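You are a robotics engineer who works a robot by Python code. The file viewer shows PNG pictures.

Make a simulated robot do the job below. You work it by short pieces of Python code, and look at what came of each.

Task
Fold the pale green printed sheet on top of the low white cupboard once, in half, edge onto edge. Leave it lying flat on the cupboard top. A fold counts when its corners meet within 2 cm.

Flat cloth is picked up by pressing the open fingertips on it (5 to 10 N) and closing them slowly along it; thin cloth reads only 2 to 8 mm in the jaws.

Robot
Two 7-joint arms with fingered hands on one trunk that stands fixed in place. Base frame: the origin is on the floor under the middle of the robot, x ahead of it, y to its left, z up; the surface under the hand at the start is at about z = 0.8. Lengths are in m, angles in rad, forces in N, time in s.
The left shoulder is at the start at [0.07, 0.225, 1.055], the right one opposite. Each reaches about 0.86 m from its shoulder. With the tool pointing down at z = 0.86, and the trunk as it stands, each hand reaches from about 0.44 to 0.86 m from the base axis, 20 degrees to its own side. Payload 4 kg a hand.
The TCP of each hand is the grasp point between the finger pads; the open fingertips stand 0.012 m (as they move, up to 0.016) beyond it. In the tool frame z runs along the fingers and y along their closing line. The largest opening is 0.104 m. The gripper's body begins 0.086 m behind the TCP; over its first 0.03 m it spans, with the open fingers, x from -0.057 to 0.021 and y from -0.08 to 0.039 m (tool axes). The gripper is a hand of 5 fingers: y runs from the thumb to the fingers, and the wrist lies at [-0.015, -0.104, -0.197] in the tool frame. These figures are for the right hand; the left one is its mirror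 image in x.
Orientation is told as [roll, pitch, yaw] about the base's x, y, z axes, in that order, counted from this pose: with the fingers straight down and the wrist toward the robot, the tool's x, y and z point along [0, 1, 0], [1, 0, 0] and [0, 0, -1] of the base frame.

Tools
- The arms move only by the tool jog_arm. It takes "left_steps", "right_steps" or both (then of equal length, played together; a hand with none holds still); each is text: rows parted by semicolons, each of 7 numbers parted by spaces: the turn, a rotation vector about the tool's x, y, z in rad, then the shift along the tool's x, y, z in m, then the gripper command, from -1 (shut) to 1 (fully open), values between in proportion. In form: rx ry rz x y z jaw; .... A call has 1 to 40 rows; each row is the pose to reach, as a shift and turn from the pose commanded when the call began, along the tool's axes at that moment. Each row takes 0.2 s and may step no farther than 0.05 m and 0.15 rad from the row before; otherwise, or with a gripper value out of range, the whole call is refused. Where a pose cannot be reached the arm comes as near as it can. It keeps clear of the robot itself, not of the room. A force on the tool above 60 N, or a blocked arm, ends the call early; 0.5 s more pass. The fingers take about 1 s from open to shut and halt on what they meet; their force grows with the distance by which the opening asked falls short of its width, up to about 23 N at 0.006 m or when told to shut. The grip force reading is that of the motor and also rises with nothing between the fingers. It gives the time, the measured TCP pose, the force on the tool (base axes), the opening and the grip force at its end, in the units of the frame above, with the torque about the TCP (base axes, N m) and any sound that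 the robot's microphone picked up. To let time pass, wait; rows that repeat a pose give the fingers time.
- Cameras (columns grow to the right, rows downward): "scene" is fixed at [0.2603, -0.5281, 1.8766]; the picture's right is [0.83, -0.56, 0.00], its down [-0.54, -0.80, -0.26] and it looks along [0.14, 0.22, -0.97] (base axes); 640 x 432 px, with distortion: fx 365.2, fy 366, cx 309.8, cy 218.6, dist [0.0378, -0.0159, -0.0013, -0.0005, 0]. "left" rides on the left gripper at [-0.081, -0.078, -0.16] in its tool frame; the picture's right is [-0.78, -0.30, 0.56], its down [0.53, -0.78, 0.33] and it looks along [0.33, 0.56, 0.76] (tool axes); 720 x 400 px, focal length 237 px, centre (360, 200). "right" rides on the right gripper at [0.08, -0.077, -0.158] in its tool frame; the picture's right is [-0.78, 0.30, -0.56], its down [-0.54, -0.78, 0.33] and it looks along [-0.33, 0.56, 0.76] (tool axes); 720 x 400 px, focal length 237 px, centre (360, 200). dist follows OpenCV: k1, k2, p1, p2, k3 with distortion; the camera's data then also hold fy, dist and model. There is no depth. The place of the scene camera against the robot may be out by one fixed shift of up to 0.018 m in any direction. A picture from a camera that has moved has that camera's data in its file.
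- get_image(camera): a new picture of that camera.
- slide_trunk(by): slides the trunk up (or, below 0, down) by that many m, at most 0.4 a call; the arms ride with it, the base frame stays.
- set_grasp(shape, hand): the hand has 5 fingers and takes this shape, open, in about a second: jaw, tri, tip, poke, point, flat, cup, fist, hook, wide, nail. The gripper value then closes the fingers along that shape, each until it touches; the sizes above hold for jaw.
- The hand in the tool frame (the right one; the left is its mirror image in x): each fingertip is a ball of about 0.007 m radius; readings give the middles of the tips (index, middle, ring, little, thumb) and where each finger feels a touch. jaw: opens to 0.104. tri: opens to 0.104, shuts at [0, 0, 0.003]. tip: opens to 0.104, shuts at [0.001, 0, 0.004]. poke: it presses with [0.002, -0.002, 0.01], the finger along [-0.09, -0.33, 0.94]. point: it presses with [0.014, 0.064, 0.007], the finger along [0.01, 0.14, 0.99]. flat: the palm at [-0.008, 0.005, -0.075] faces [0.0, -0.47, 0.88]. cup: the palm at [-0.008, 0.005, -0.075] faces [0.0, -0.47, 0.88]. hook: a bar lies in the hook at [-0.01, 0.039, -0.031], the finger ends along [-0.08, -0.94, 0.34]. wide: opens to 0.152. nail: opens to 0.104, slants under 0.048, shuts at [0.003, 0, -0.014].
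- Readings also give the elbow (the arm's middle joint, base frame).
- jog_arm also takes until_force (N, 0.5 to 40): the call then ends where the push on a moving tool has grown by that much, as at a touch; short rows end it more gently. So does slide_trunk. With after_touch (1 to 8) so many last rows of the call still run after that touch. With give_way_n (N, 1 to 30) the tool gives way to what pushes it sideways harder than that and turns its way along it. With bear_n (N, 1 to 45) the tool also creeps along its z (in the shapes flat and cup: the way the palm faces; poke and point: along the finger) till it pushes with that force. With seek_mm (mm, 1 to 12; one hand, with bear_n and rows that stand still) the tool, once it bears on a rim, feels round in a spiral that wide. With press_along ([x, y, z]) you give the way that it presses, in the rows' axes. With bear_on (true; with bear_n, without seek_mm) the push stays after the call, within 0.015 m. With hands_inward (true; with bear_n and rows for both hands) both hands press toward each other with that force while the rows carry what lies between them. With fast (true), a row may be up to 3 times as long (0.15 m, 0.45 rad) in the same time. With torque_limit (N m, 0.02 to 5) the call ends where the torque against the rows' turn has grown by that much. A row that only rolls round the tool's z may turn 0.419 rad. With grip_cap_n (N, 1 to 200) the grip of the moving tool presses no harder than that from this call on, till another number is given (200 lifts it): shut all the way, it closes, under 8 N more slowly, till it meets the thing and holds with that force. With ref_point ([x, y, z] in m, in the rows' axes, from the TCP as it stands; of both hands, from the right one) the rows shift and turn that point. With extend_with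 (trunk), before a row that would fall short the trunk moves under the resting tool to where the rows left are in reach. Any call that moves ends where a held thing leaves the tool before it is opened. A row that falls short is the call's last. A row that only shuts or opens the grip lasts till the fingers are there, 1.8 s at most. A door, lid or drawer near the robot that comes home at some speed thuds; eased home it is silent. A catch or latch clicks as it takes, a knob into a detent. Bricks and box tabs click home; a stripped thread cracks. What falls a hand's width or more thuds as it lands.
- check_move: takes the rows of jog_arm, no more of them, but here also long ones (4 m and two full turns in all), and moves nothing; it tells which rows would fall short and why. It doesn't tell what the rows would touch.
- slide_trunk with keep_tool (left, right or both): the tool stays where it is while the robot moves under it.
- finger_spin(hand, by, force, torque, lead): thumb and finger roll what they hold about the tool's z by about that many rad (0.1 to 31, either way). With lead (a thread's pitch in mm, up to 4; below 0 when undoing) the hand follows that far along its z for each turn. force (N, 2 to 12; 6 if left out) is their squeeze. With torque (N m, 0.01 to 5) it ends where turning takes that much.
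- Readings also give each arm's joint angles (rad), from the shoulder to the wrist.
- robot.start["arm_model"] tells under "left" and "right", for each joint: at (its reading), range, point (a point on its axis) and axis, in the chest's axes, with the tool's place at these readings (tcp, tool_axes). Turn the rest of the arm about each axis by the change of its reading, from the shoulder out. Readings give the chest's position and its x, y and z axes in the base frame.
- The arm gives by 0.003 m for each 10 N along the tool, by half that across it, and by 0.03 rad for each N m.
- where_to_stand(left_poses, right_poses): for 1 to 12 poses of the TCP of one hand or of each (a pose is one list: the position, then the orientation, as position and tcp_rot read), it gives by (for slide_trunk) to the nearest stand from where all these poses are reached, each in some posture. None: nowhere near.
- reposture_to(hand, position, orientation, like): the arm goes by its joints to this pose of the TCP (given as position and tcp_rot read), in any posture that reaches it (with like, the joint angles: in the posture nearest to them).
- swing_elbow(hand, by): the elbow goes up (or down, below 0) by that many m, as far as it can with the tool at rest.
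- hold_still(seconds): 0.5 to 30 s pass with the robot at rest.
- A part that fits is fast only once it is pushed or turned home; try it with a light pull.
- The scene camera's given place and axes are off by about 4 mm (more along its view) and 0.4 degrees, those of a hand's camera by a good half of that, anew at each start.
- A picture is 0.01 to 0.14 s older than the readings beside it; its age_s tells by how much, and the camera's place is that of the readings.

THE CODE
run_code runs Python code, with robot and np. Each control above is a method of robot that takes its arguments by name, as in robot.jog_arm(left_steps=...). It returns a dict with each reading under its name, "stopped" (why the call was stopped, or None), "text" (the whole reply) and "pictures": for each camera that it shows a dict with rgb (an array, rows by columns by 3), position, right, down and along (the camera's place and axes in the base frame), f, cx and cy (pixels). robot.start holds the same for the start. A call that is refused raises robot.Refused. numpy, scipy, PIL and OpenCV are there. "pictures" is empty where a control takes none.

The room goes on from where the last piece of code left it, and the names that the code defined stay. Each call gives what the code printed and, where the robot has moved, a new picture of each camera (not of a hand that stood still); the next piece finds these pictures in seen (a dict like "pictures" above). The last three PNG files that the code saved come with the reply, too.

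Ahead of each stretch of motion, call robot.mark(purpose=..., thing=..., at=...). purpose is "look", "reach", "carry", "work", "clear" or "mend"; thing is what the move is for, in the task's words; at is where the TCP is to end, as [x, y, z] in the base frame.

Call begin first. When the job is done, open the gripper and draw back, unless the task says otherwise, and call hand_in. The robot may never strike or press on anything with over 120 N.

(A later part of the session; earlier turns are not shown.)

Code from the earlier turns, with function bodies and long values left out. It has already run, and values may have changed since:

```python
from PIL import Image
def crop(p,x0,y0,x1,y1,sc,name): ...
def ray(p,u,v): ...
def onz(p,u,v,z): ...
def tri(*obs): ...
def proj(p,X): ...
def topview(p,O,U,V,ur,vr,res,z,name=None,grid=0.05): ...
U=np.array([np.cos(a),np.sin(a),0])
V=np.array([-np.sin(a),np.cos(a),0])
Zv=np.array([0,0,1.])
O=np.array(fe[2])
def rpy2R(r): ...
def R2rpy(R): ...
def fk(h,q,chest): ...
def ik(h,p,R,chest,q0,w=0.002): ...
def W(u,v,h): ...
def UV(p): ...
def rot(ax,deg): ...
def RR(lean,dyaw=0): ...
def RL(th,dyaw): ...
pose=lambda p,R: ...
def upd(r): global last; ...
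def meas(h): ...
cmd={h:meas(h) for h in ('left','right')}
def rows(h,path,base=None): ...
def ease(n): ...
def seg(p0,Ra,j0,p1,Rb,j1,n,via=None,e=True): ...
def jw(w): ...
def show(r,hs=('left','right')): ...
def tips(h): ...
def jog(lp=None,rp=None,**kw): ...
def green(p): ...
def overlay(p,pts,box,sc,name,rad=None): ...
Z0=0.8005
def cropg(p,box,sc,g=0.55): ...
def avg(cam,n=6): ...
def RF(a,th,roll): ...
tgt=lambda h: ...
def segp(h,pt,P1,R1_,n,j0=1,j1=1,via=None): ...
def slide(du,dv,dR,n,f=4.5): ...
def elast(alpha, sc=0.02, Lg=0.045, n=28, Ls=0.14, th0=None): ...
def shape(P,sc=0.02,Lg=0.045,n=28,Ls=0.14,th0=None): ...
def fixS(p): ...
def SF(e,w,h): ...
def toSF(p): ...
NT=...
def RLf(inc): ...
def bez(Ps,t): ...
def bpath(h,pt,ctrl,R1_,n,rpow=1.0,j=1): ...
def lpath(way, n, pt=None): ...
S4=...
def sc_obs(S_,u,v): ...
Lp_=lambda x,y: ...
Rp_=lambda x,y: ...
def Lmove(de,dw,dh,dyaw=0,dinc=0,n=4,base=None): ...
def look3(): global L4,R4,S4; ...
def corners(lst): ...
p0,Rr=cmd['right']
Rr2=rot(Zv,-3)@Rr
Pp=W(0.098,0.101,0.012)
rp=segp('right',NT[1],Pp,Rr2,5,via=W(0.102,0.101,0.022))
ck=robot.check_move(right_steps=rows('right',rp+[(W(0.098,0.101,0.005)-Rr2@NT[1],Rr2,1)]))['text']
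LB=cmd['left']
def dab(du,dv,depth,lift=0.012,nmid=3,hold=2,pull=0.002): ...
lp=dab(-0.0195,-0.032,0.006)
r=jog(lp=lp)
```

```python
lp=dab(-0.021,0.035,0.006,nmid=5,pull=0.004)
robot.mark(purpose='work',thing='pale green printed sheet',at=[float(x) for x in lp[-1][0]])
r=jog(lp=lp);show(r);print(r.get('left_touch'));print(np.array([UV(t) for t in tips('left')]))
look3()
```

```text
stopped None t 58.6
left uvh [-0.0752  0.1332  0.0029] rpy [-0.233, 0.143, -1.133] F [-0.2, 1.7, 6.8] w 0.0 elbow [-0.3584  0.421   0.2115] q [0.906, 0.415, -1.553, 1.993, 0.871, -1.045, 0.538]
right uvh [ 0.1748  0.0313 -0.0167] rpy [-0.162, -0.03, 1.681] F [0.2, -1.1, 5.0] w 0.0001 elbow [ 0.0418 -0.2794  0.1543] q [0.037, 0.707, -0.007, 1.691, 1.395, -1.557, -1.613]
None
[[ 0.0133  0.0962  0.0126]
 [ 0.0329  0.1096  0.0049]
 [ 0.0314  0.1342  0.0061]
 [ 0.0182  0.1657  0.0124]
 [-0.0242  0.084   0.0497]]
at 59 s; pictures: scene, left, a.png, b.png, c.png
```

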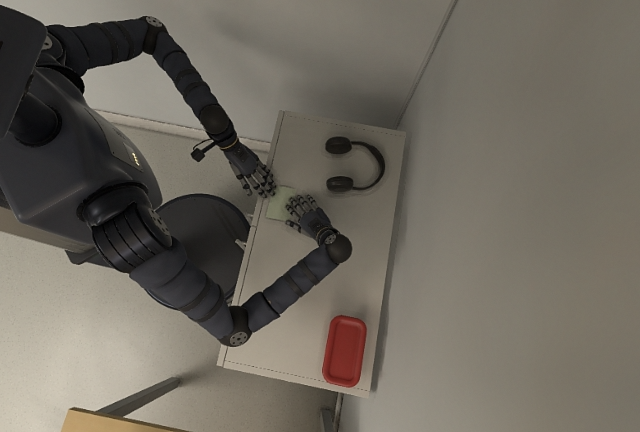

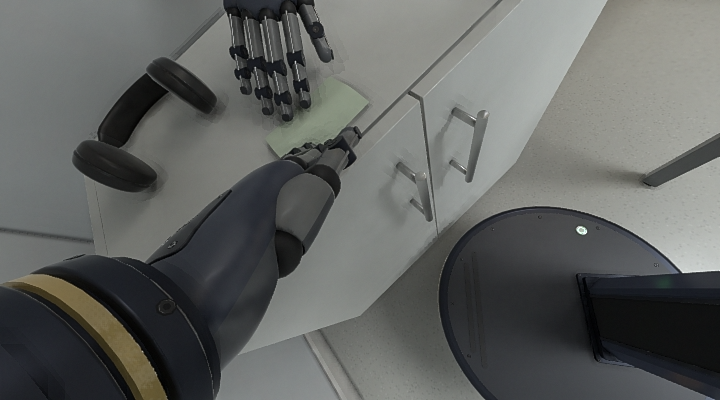

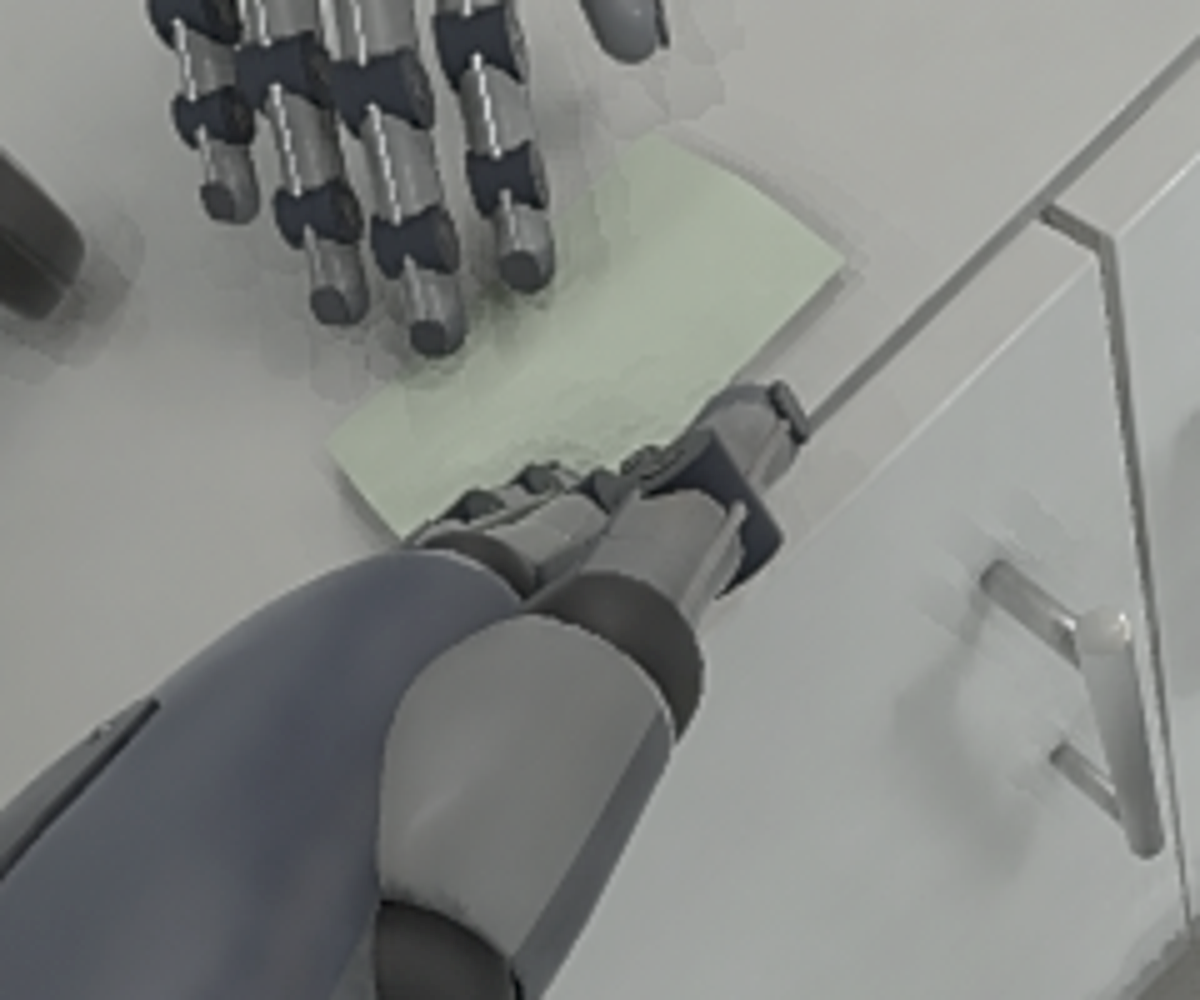

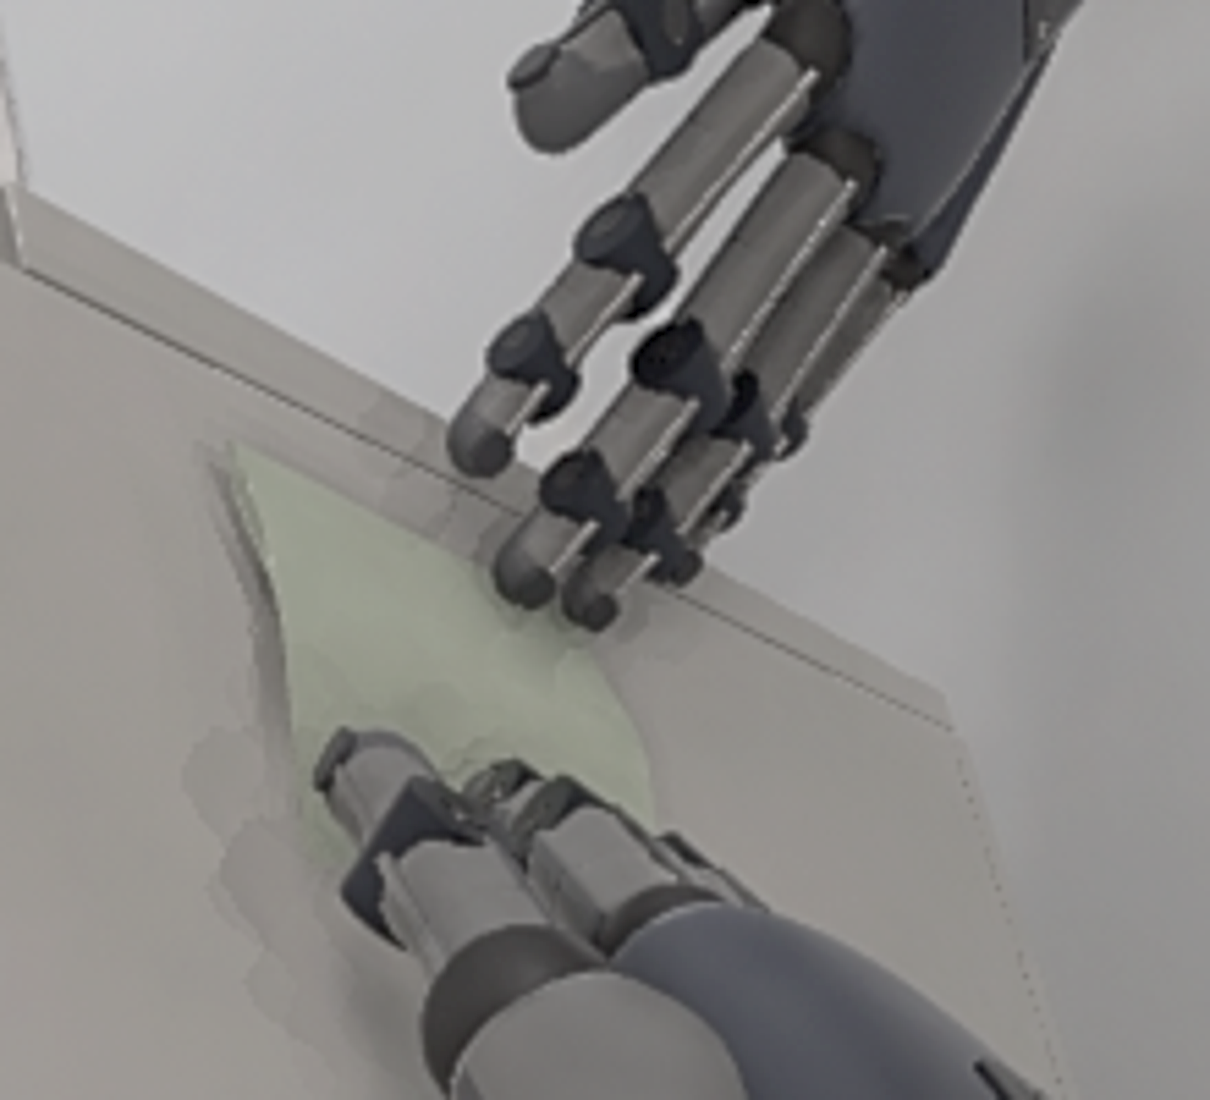

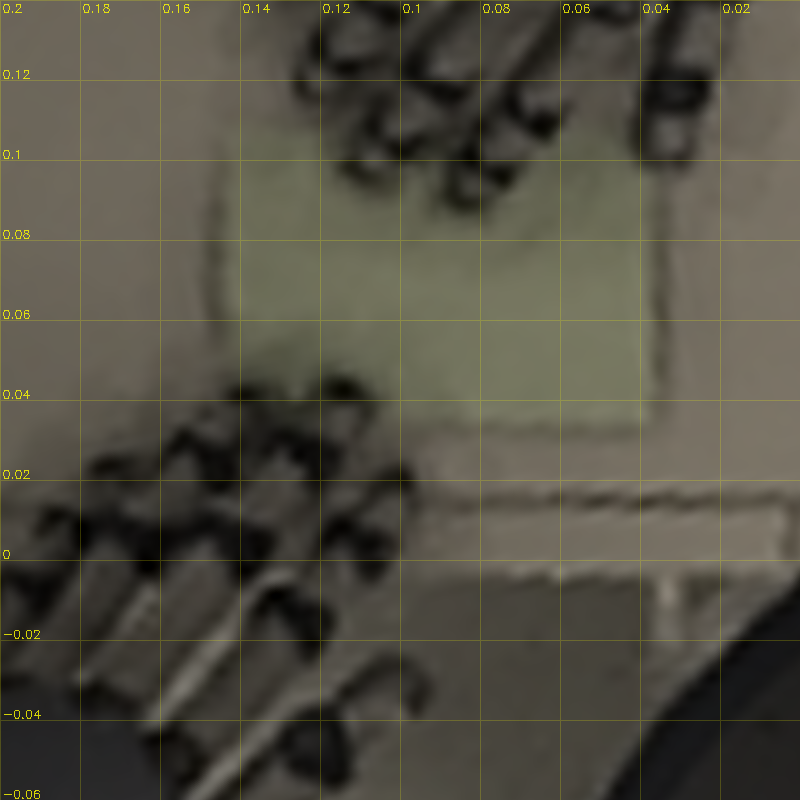

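```python
cmd['right']=meas('right')
pR,Rr=cmd['right'];pL,Ra=cmd['left']
hs=[0.003,0.007,0.012,0.019,0.027,0.034,0.038];bk=[0,0,0.002,0.008,0.017,0.026,0.03]
rp=[(pR+h*Zv+b*U-0.4*b*V,Rr,1) for h,b in zip(hs,bk)]
lp=[(pL+(h*1.15)*Zv-0.5*b*U+0.3*b*V,Ra,1) for h,b in zip(hs,bk)]
robot.mark(purpose='clear',thing='pale green printed sheet',at=[float(x) for x in rp[-1][0]])
r=jog(lp=lp,rp=rp);show(r)
look3()
```

```text
stopped None t 60.5
left uvh [-0.0914  0.141   0.044 ] rpy [-0.237, 0.167, -1.133] F [0.5, 0.0, 0.2] w 0.0 elbow [-0.3641  0.4392  0.2289] q [0.965, 0.457, -1.504, 2.105, 0.951, -1.138, 0.574]
right uvh [0.2057 0.0177 0.0182] rpy [-0.157, -0.014, 1.683] F [0.7, -0.7, 0.3] w 0.0001 elbow [ 0.0653 -0.2798  0.1692] q [0.098, 0.773, 0.024, 1.672, 1.45, -1.63, -1.595]
at 60 s; pictures: scene, right, left, a.png, b.png, c.png
```

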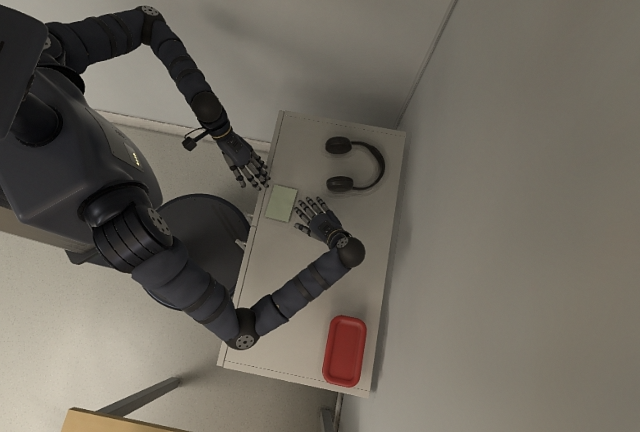

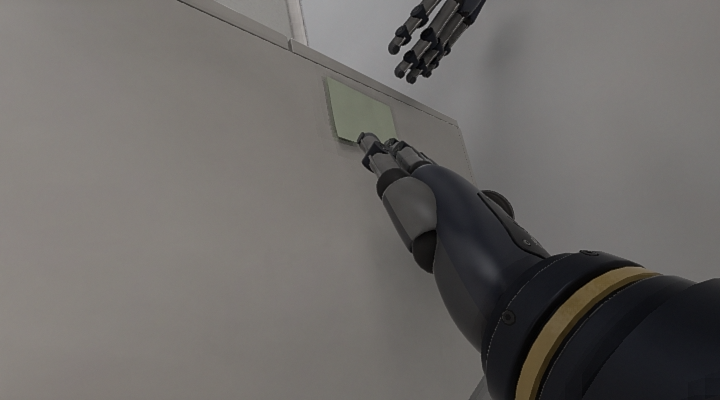

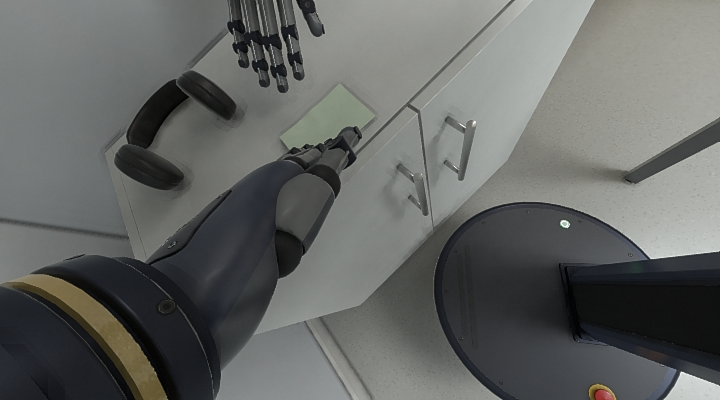

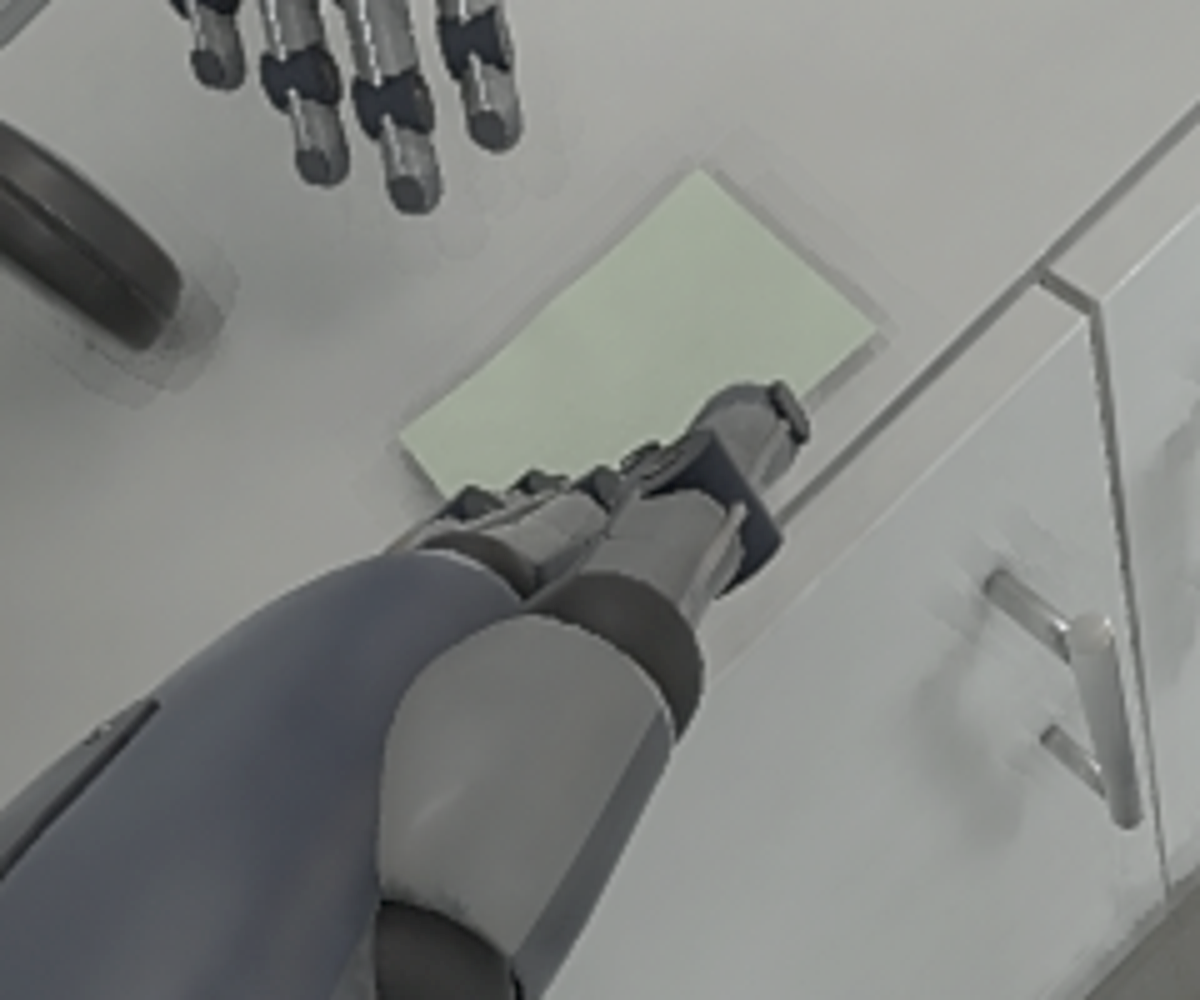

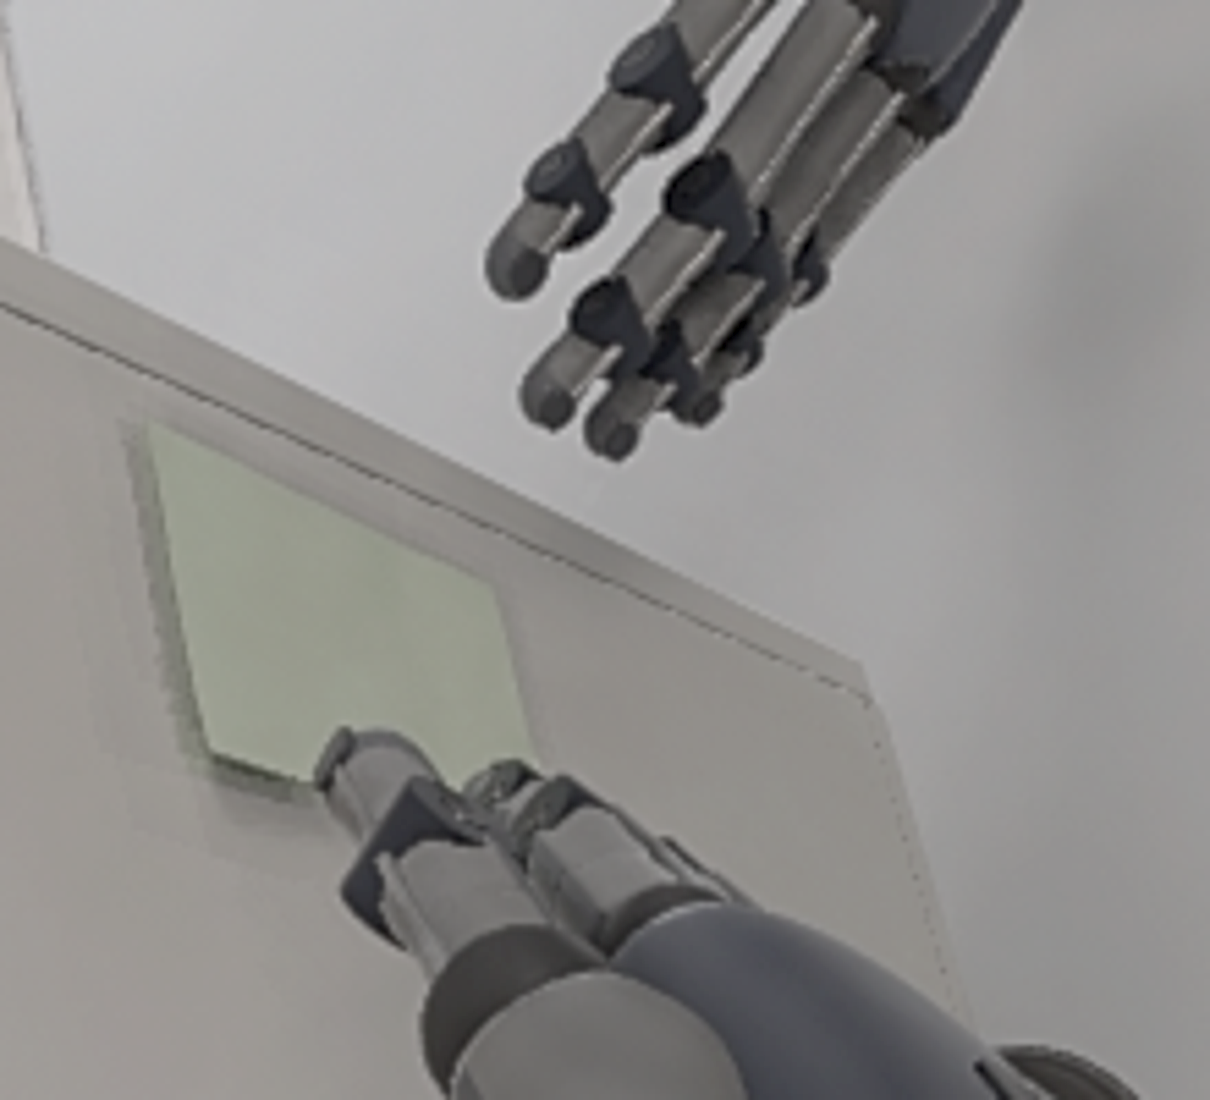

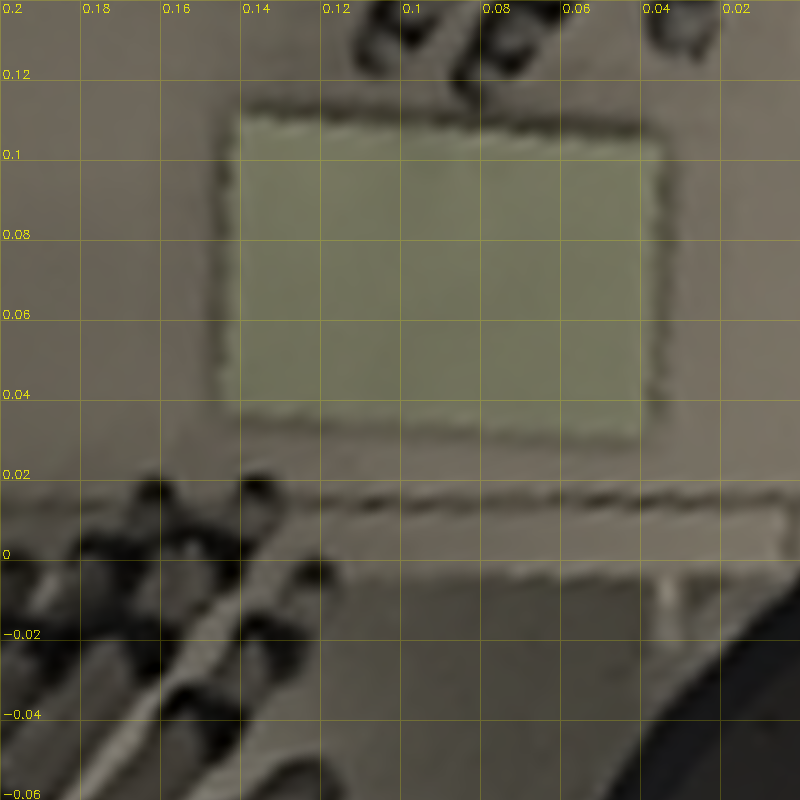

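```python
for nm,a_,b_ in [('open right top',(700,168),(212,750)),('fold right',(878,328),(148,422))]:
    X,e=tri(Lp_(*a_),Rp_(*b_));print(nm,UV(X),e)
X,e=tri(Lp_(398,440),sc_obs(S4,0.111,0.1415));print('open left top',UV(X),e)
X,e=tri(Lp_(700,168),sc_obs(S4,0.1045,0.0345));print('open right top LS',UV(X),e)
X,e=tri(Lp_(878,328),sc_obs(S4,0.031,0.039));print('fold right LS',UV(X),e)
R5=avg('right',10)
Image.fromarray(cropg(R5,(315,65,415,160),11,0.8)).save('a.png')
g=green(R5); Image.fromarray(np.clip(g*1500+60,0,255).astype(np.uint8)).crop((315,65,415,160)).resize((1100,1045),Image.BICUBIC).save('b.png')
```

```text
open right top [0.1026 0.0319 0.0073] [0.0011, 0.0011]
fold right [0.0311 0.0367 0.0011] [0.0025, 0.0025]
open left top [0.1113 0.1385 0.0045] [0.0014, 0.0014]
open right top LS [0.1045 0.0318 0.0056] [0.0015, 0.0015]
fold right LS [0.0303 0.0368 0.0017] [0.0021, 0.0021]
at 60 s; pictures: a.png, b.png
```

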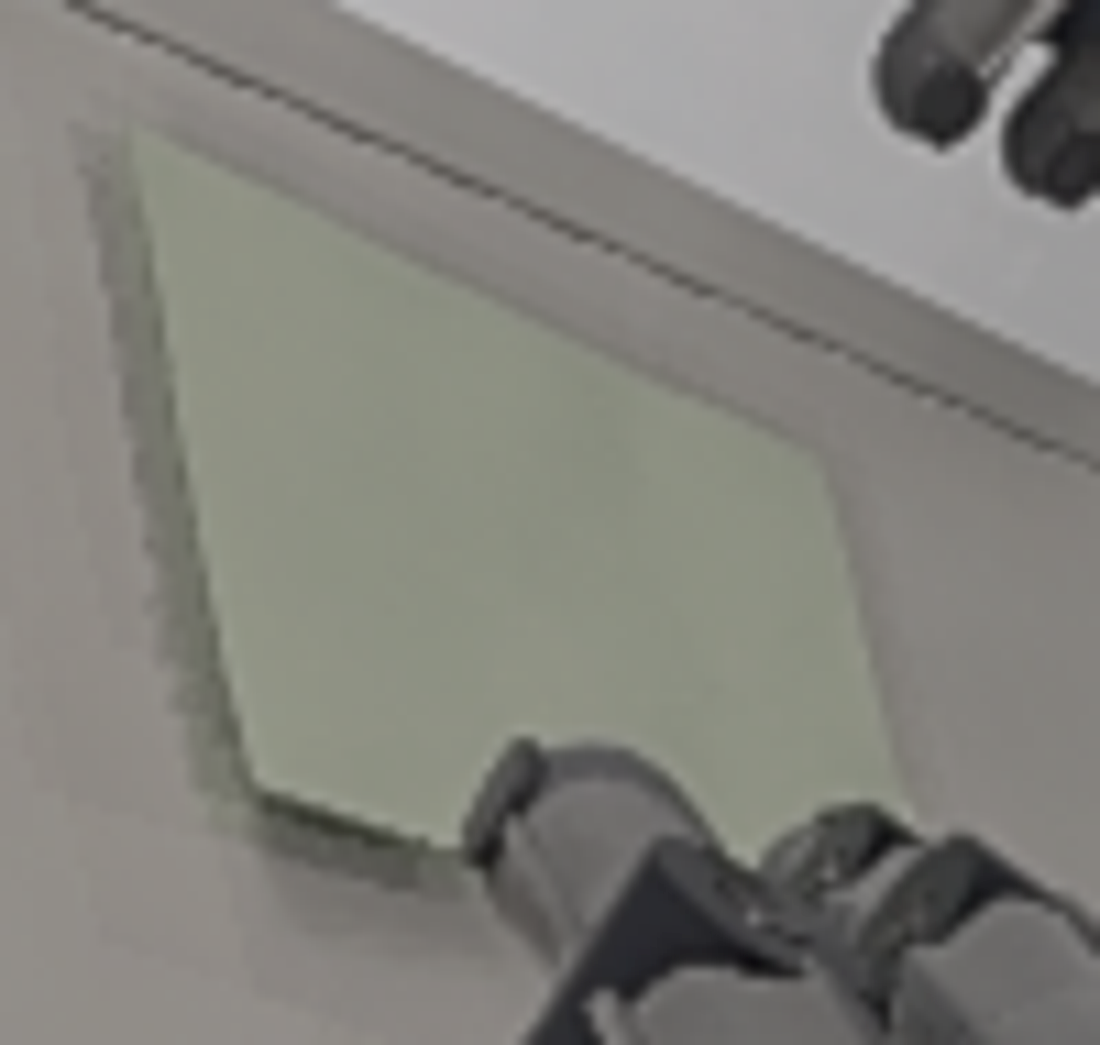

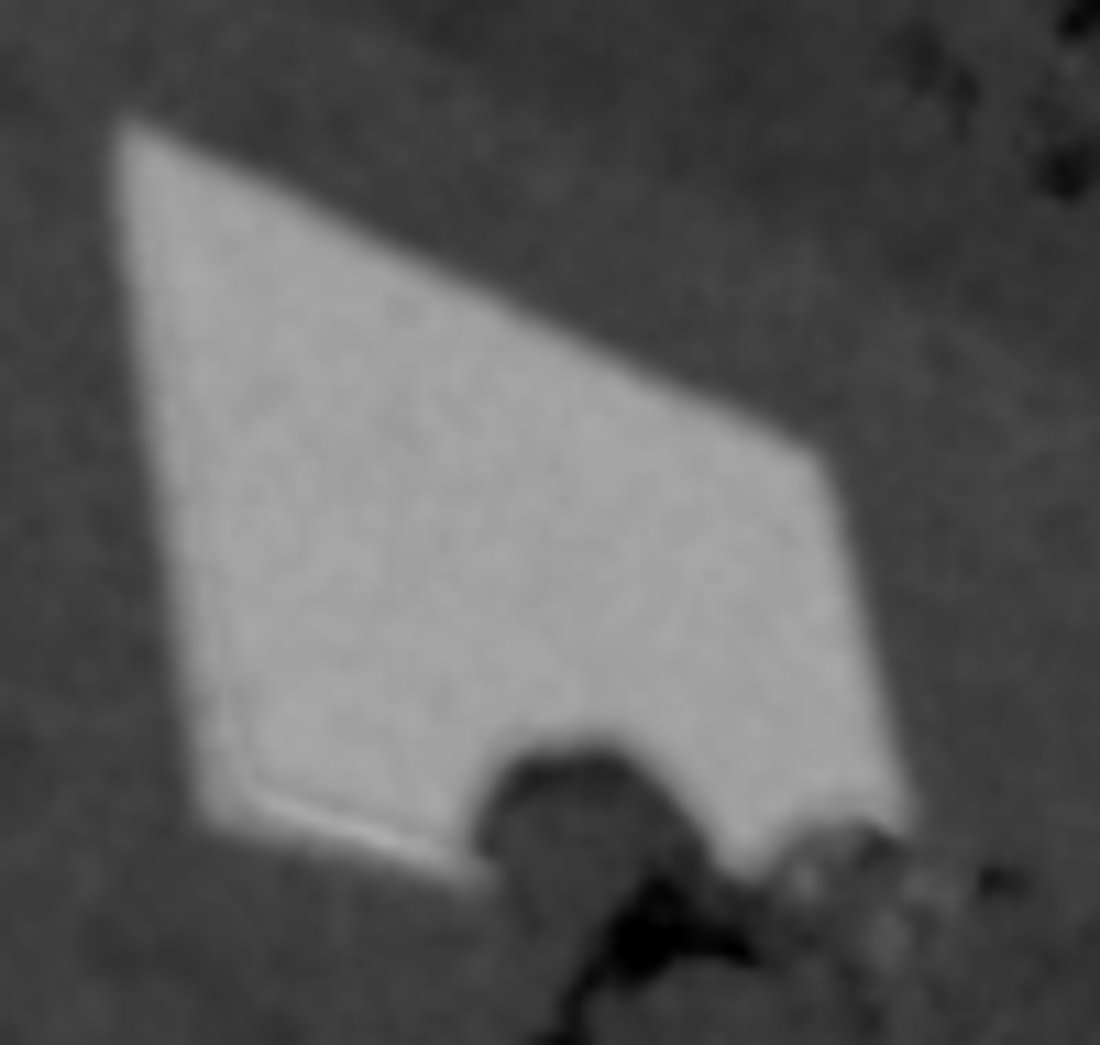

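```python
pR,Rr=cmd['right'];pL,Ra=cmd['left']
rp=seg(pR,Rr,1,pR+0.10*Zv+0.01*U-0.07*V,Rr,1,8)
lp=seg(pL,Ra,1,pL+0.07*Zv-0.01*U+0.07*V,Ra,1,8)
ck=robot.check_move(left_steps=rows('left',lp),right_steps=rows('right',rp))['text'];print(ck.splitlines()[0])
if ck.startswith('every'):
    robot.mark(purpose='clear',thing='pale green printed sheet',at=[float(x) for x in rp[-1][0]])
    r=jog(lp=lp,rp=rp);show(r)
    r=upd(robot.hold_still(seconds=2.0))
    L6=avg('left',8);R6=avg('right',8);S6=avg('scene',8)
    c=proj(R6,W(0.07,0.088,0))[0].astype(int);bR=(c[0]-55,c[1]-50,c[0]+55,c[1]+50);print(bR)
    Image.fromarray(cropg(R6,bR,10,0.8)).save('a.png')
    c=proj(L6,W(0.07,0.088,0))[0].astype(int);bL=(c[0]-60,c[1]-50,c[0]+60,c[1]+50);print(bL)
    Image.fromarray(cropg(L6,bL,10,0.8)).save('b.png')
    topview(fixS(S6),O,U,V,(-0.06,0.14),(0,0.2),0.00025,Z0,'c.png',grid=0.02)
```

```text
every row is in reach
stopped None t 62.6
left uvh [-0.0993  0.2109  0.1152] rpy [-0.237, 0.167, -1.134] F [-0.5, -0.4, 0.1] w 0.0 elbow [-0.3987  0.4701  0.2847] q [1.126, 0.634, -1.384, 2.161, 1.251, -1.169, 0.433]
right uvh [ 0.2166 -0.0503  0.1185] rpy [-0.157, -0.014, 1.683] F [0.3, 0.5, 0.1] w 0.0001 elbow [ 0.0827 -0.339   0.2319] q [-0.056, 1.019, 0.276, 1.803, 1.733, -1.712, -1.522]
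(np.int64(296), np.int64(103), np.int64(406), np.int64(203))
(np.int64(312), np.int64(71), np.int64(432), np.int64(171))
at 65 s; pictures: scene, right, left, a.png, b.png, c.png
```

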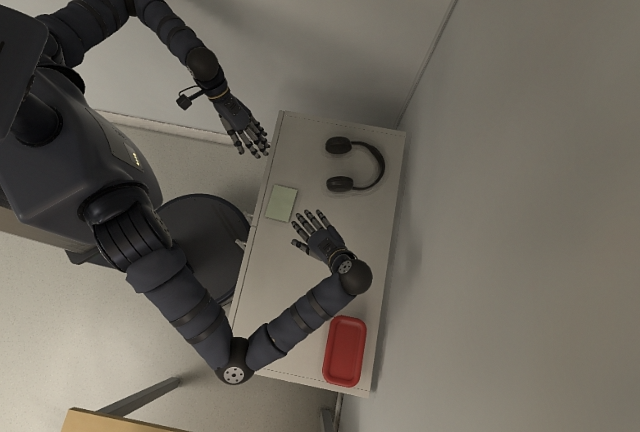

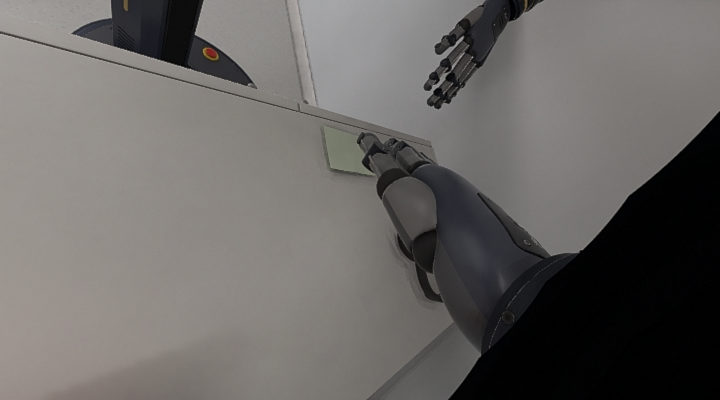

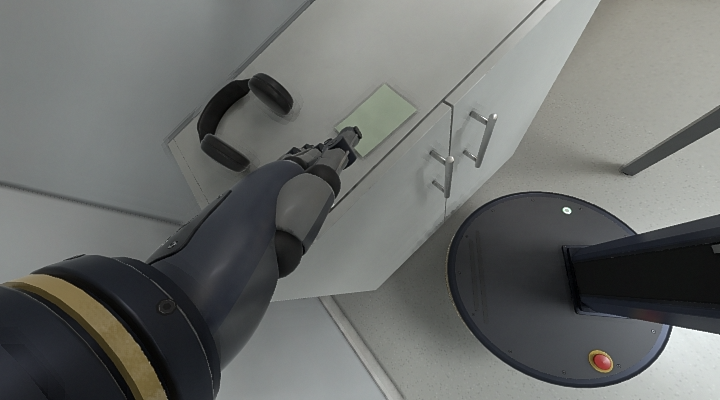

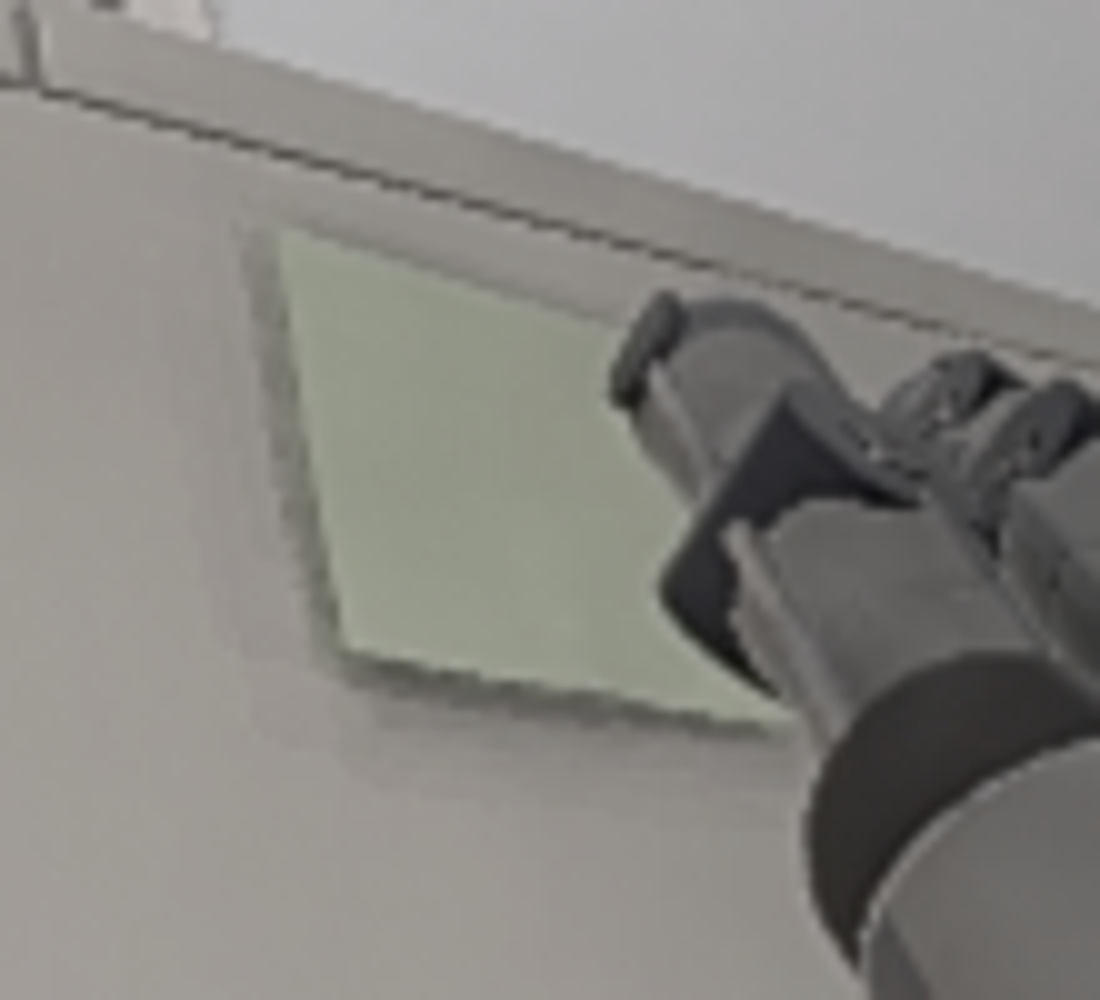

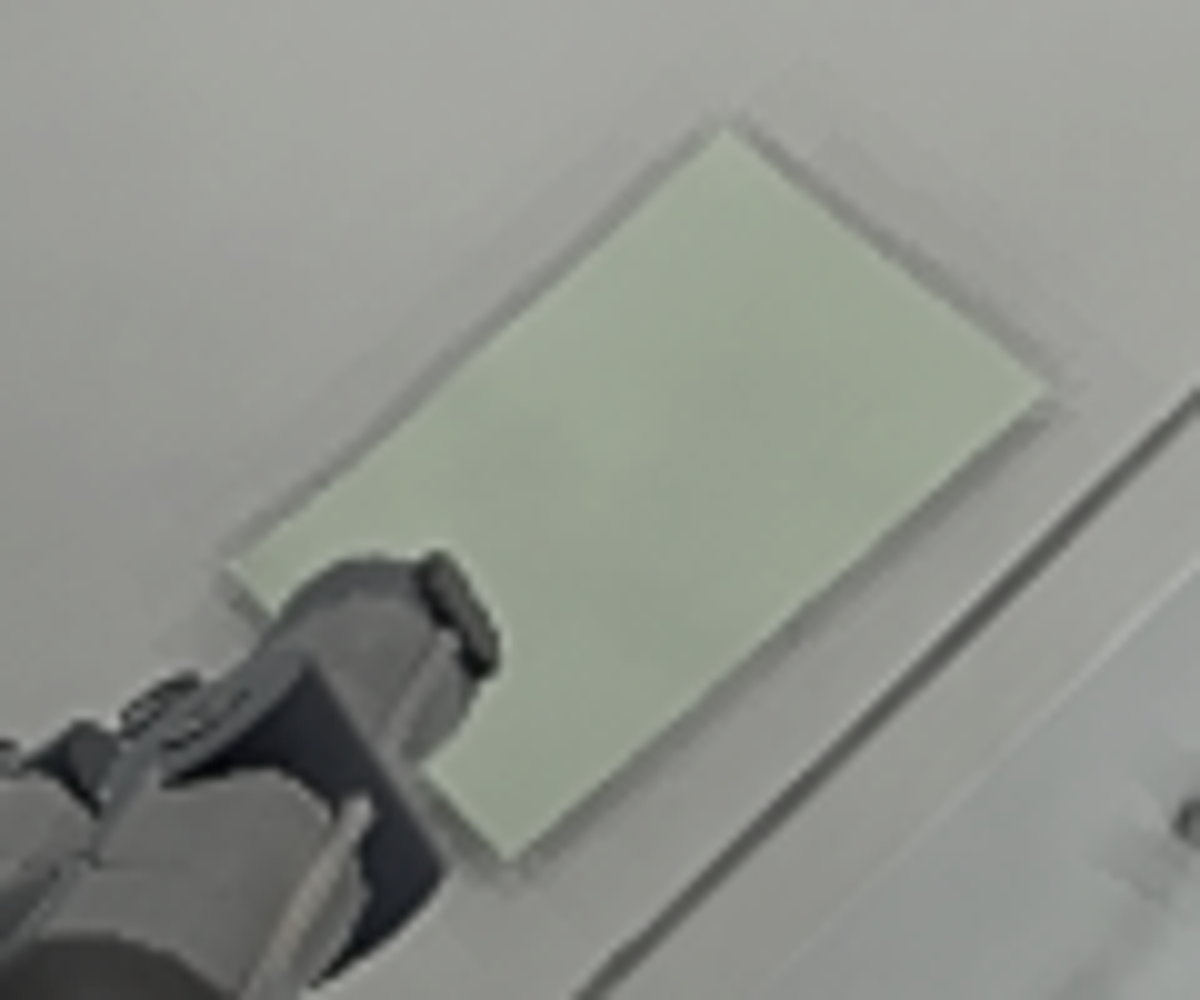

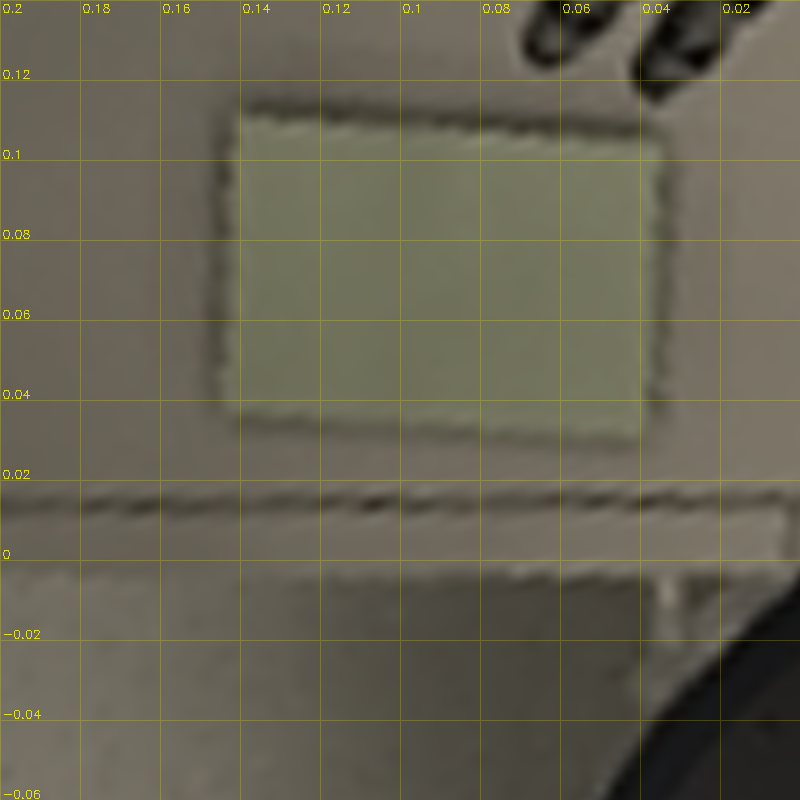

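Request:
hand_in()

```text
Handed in.
```

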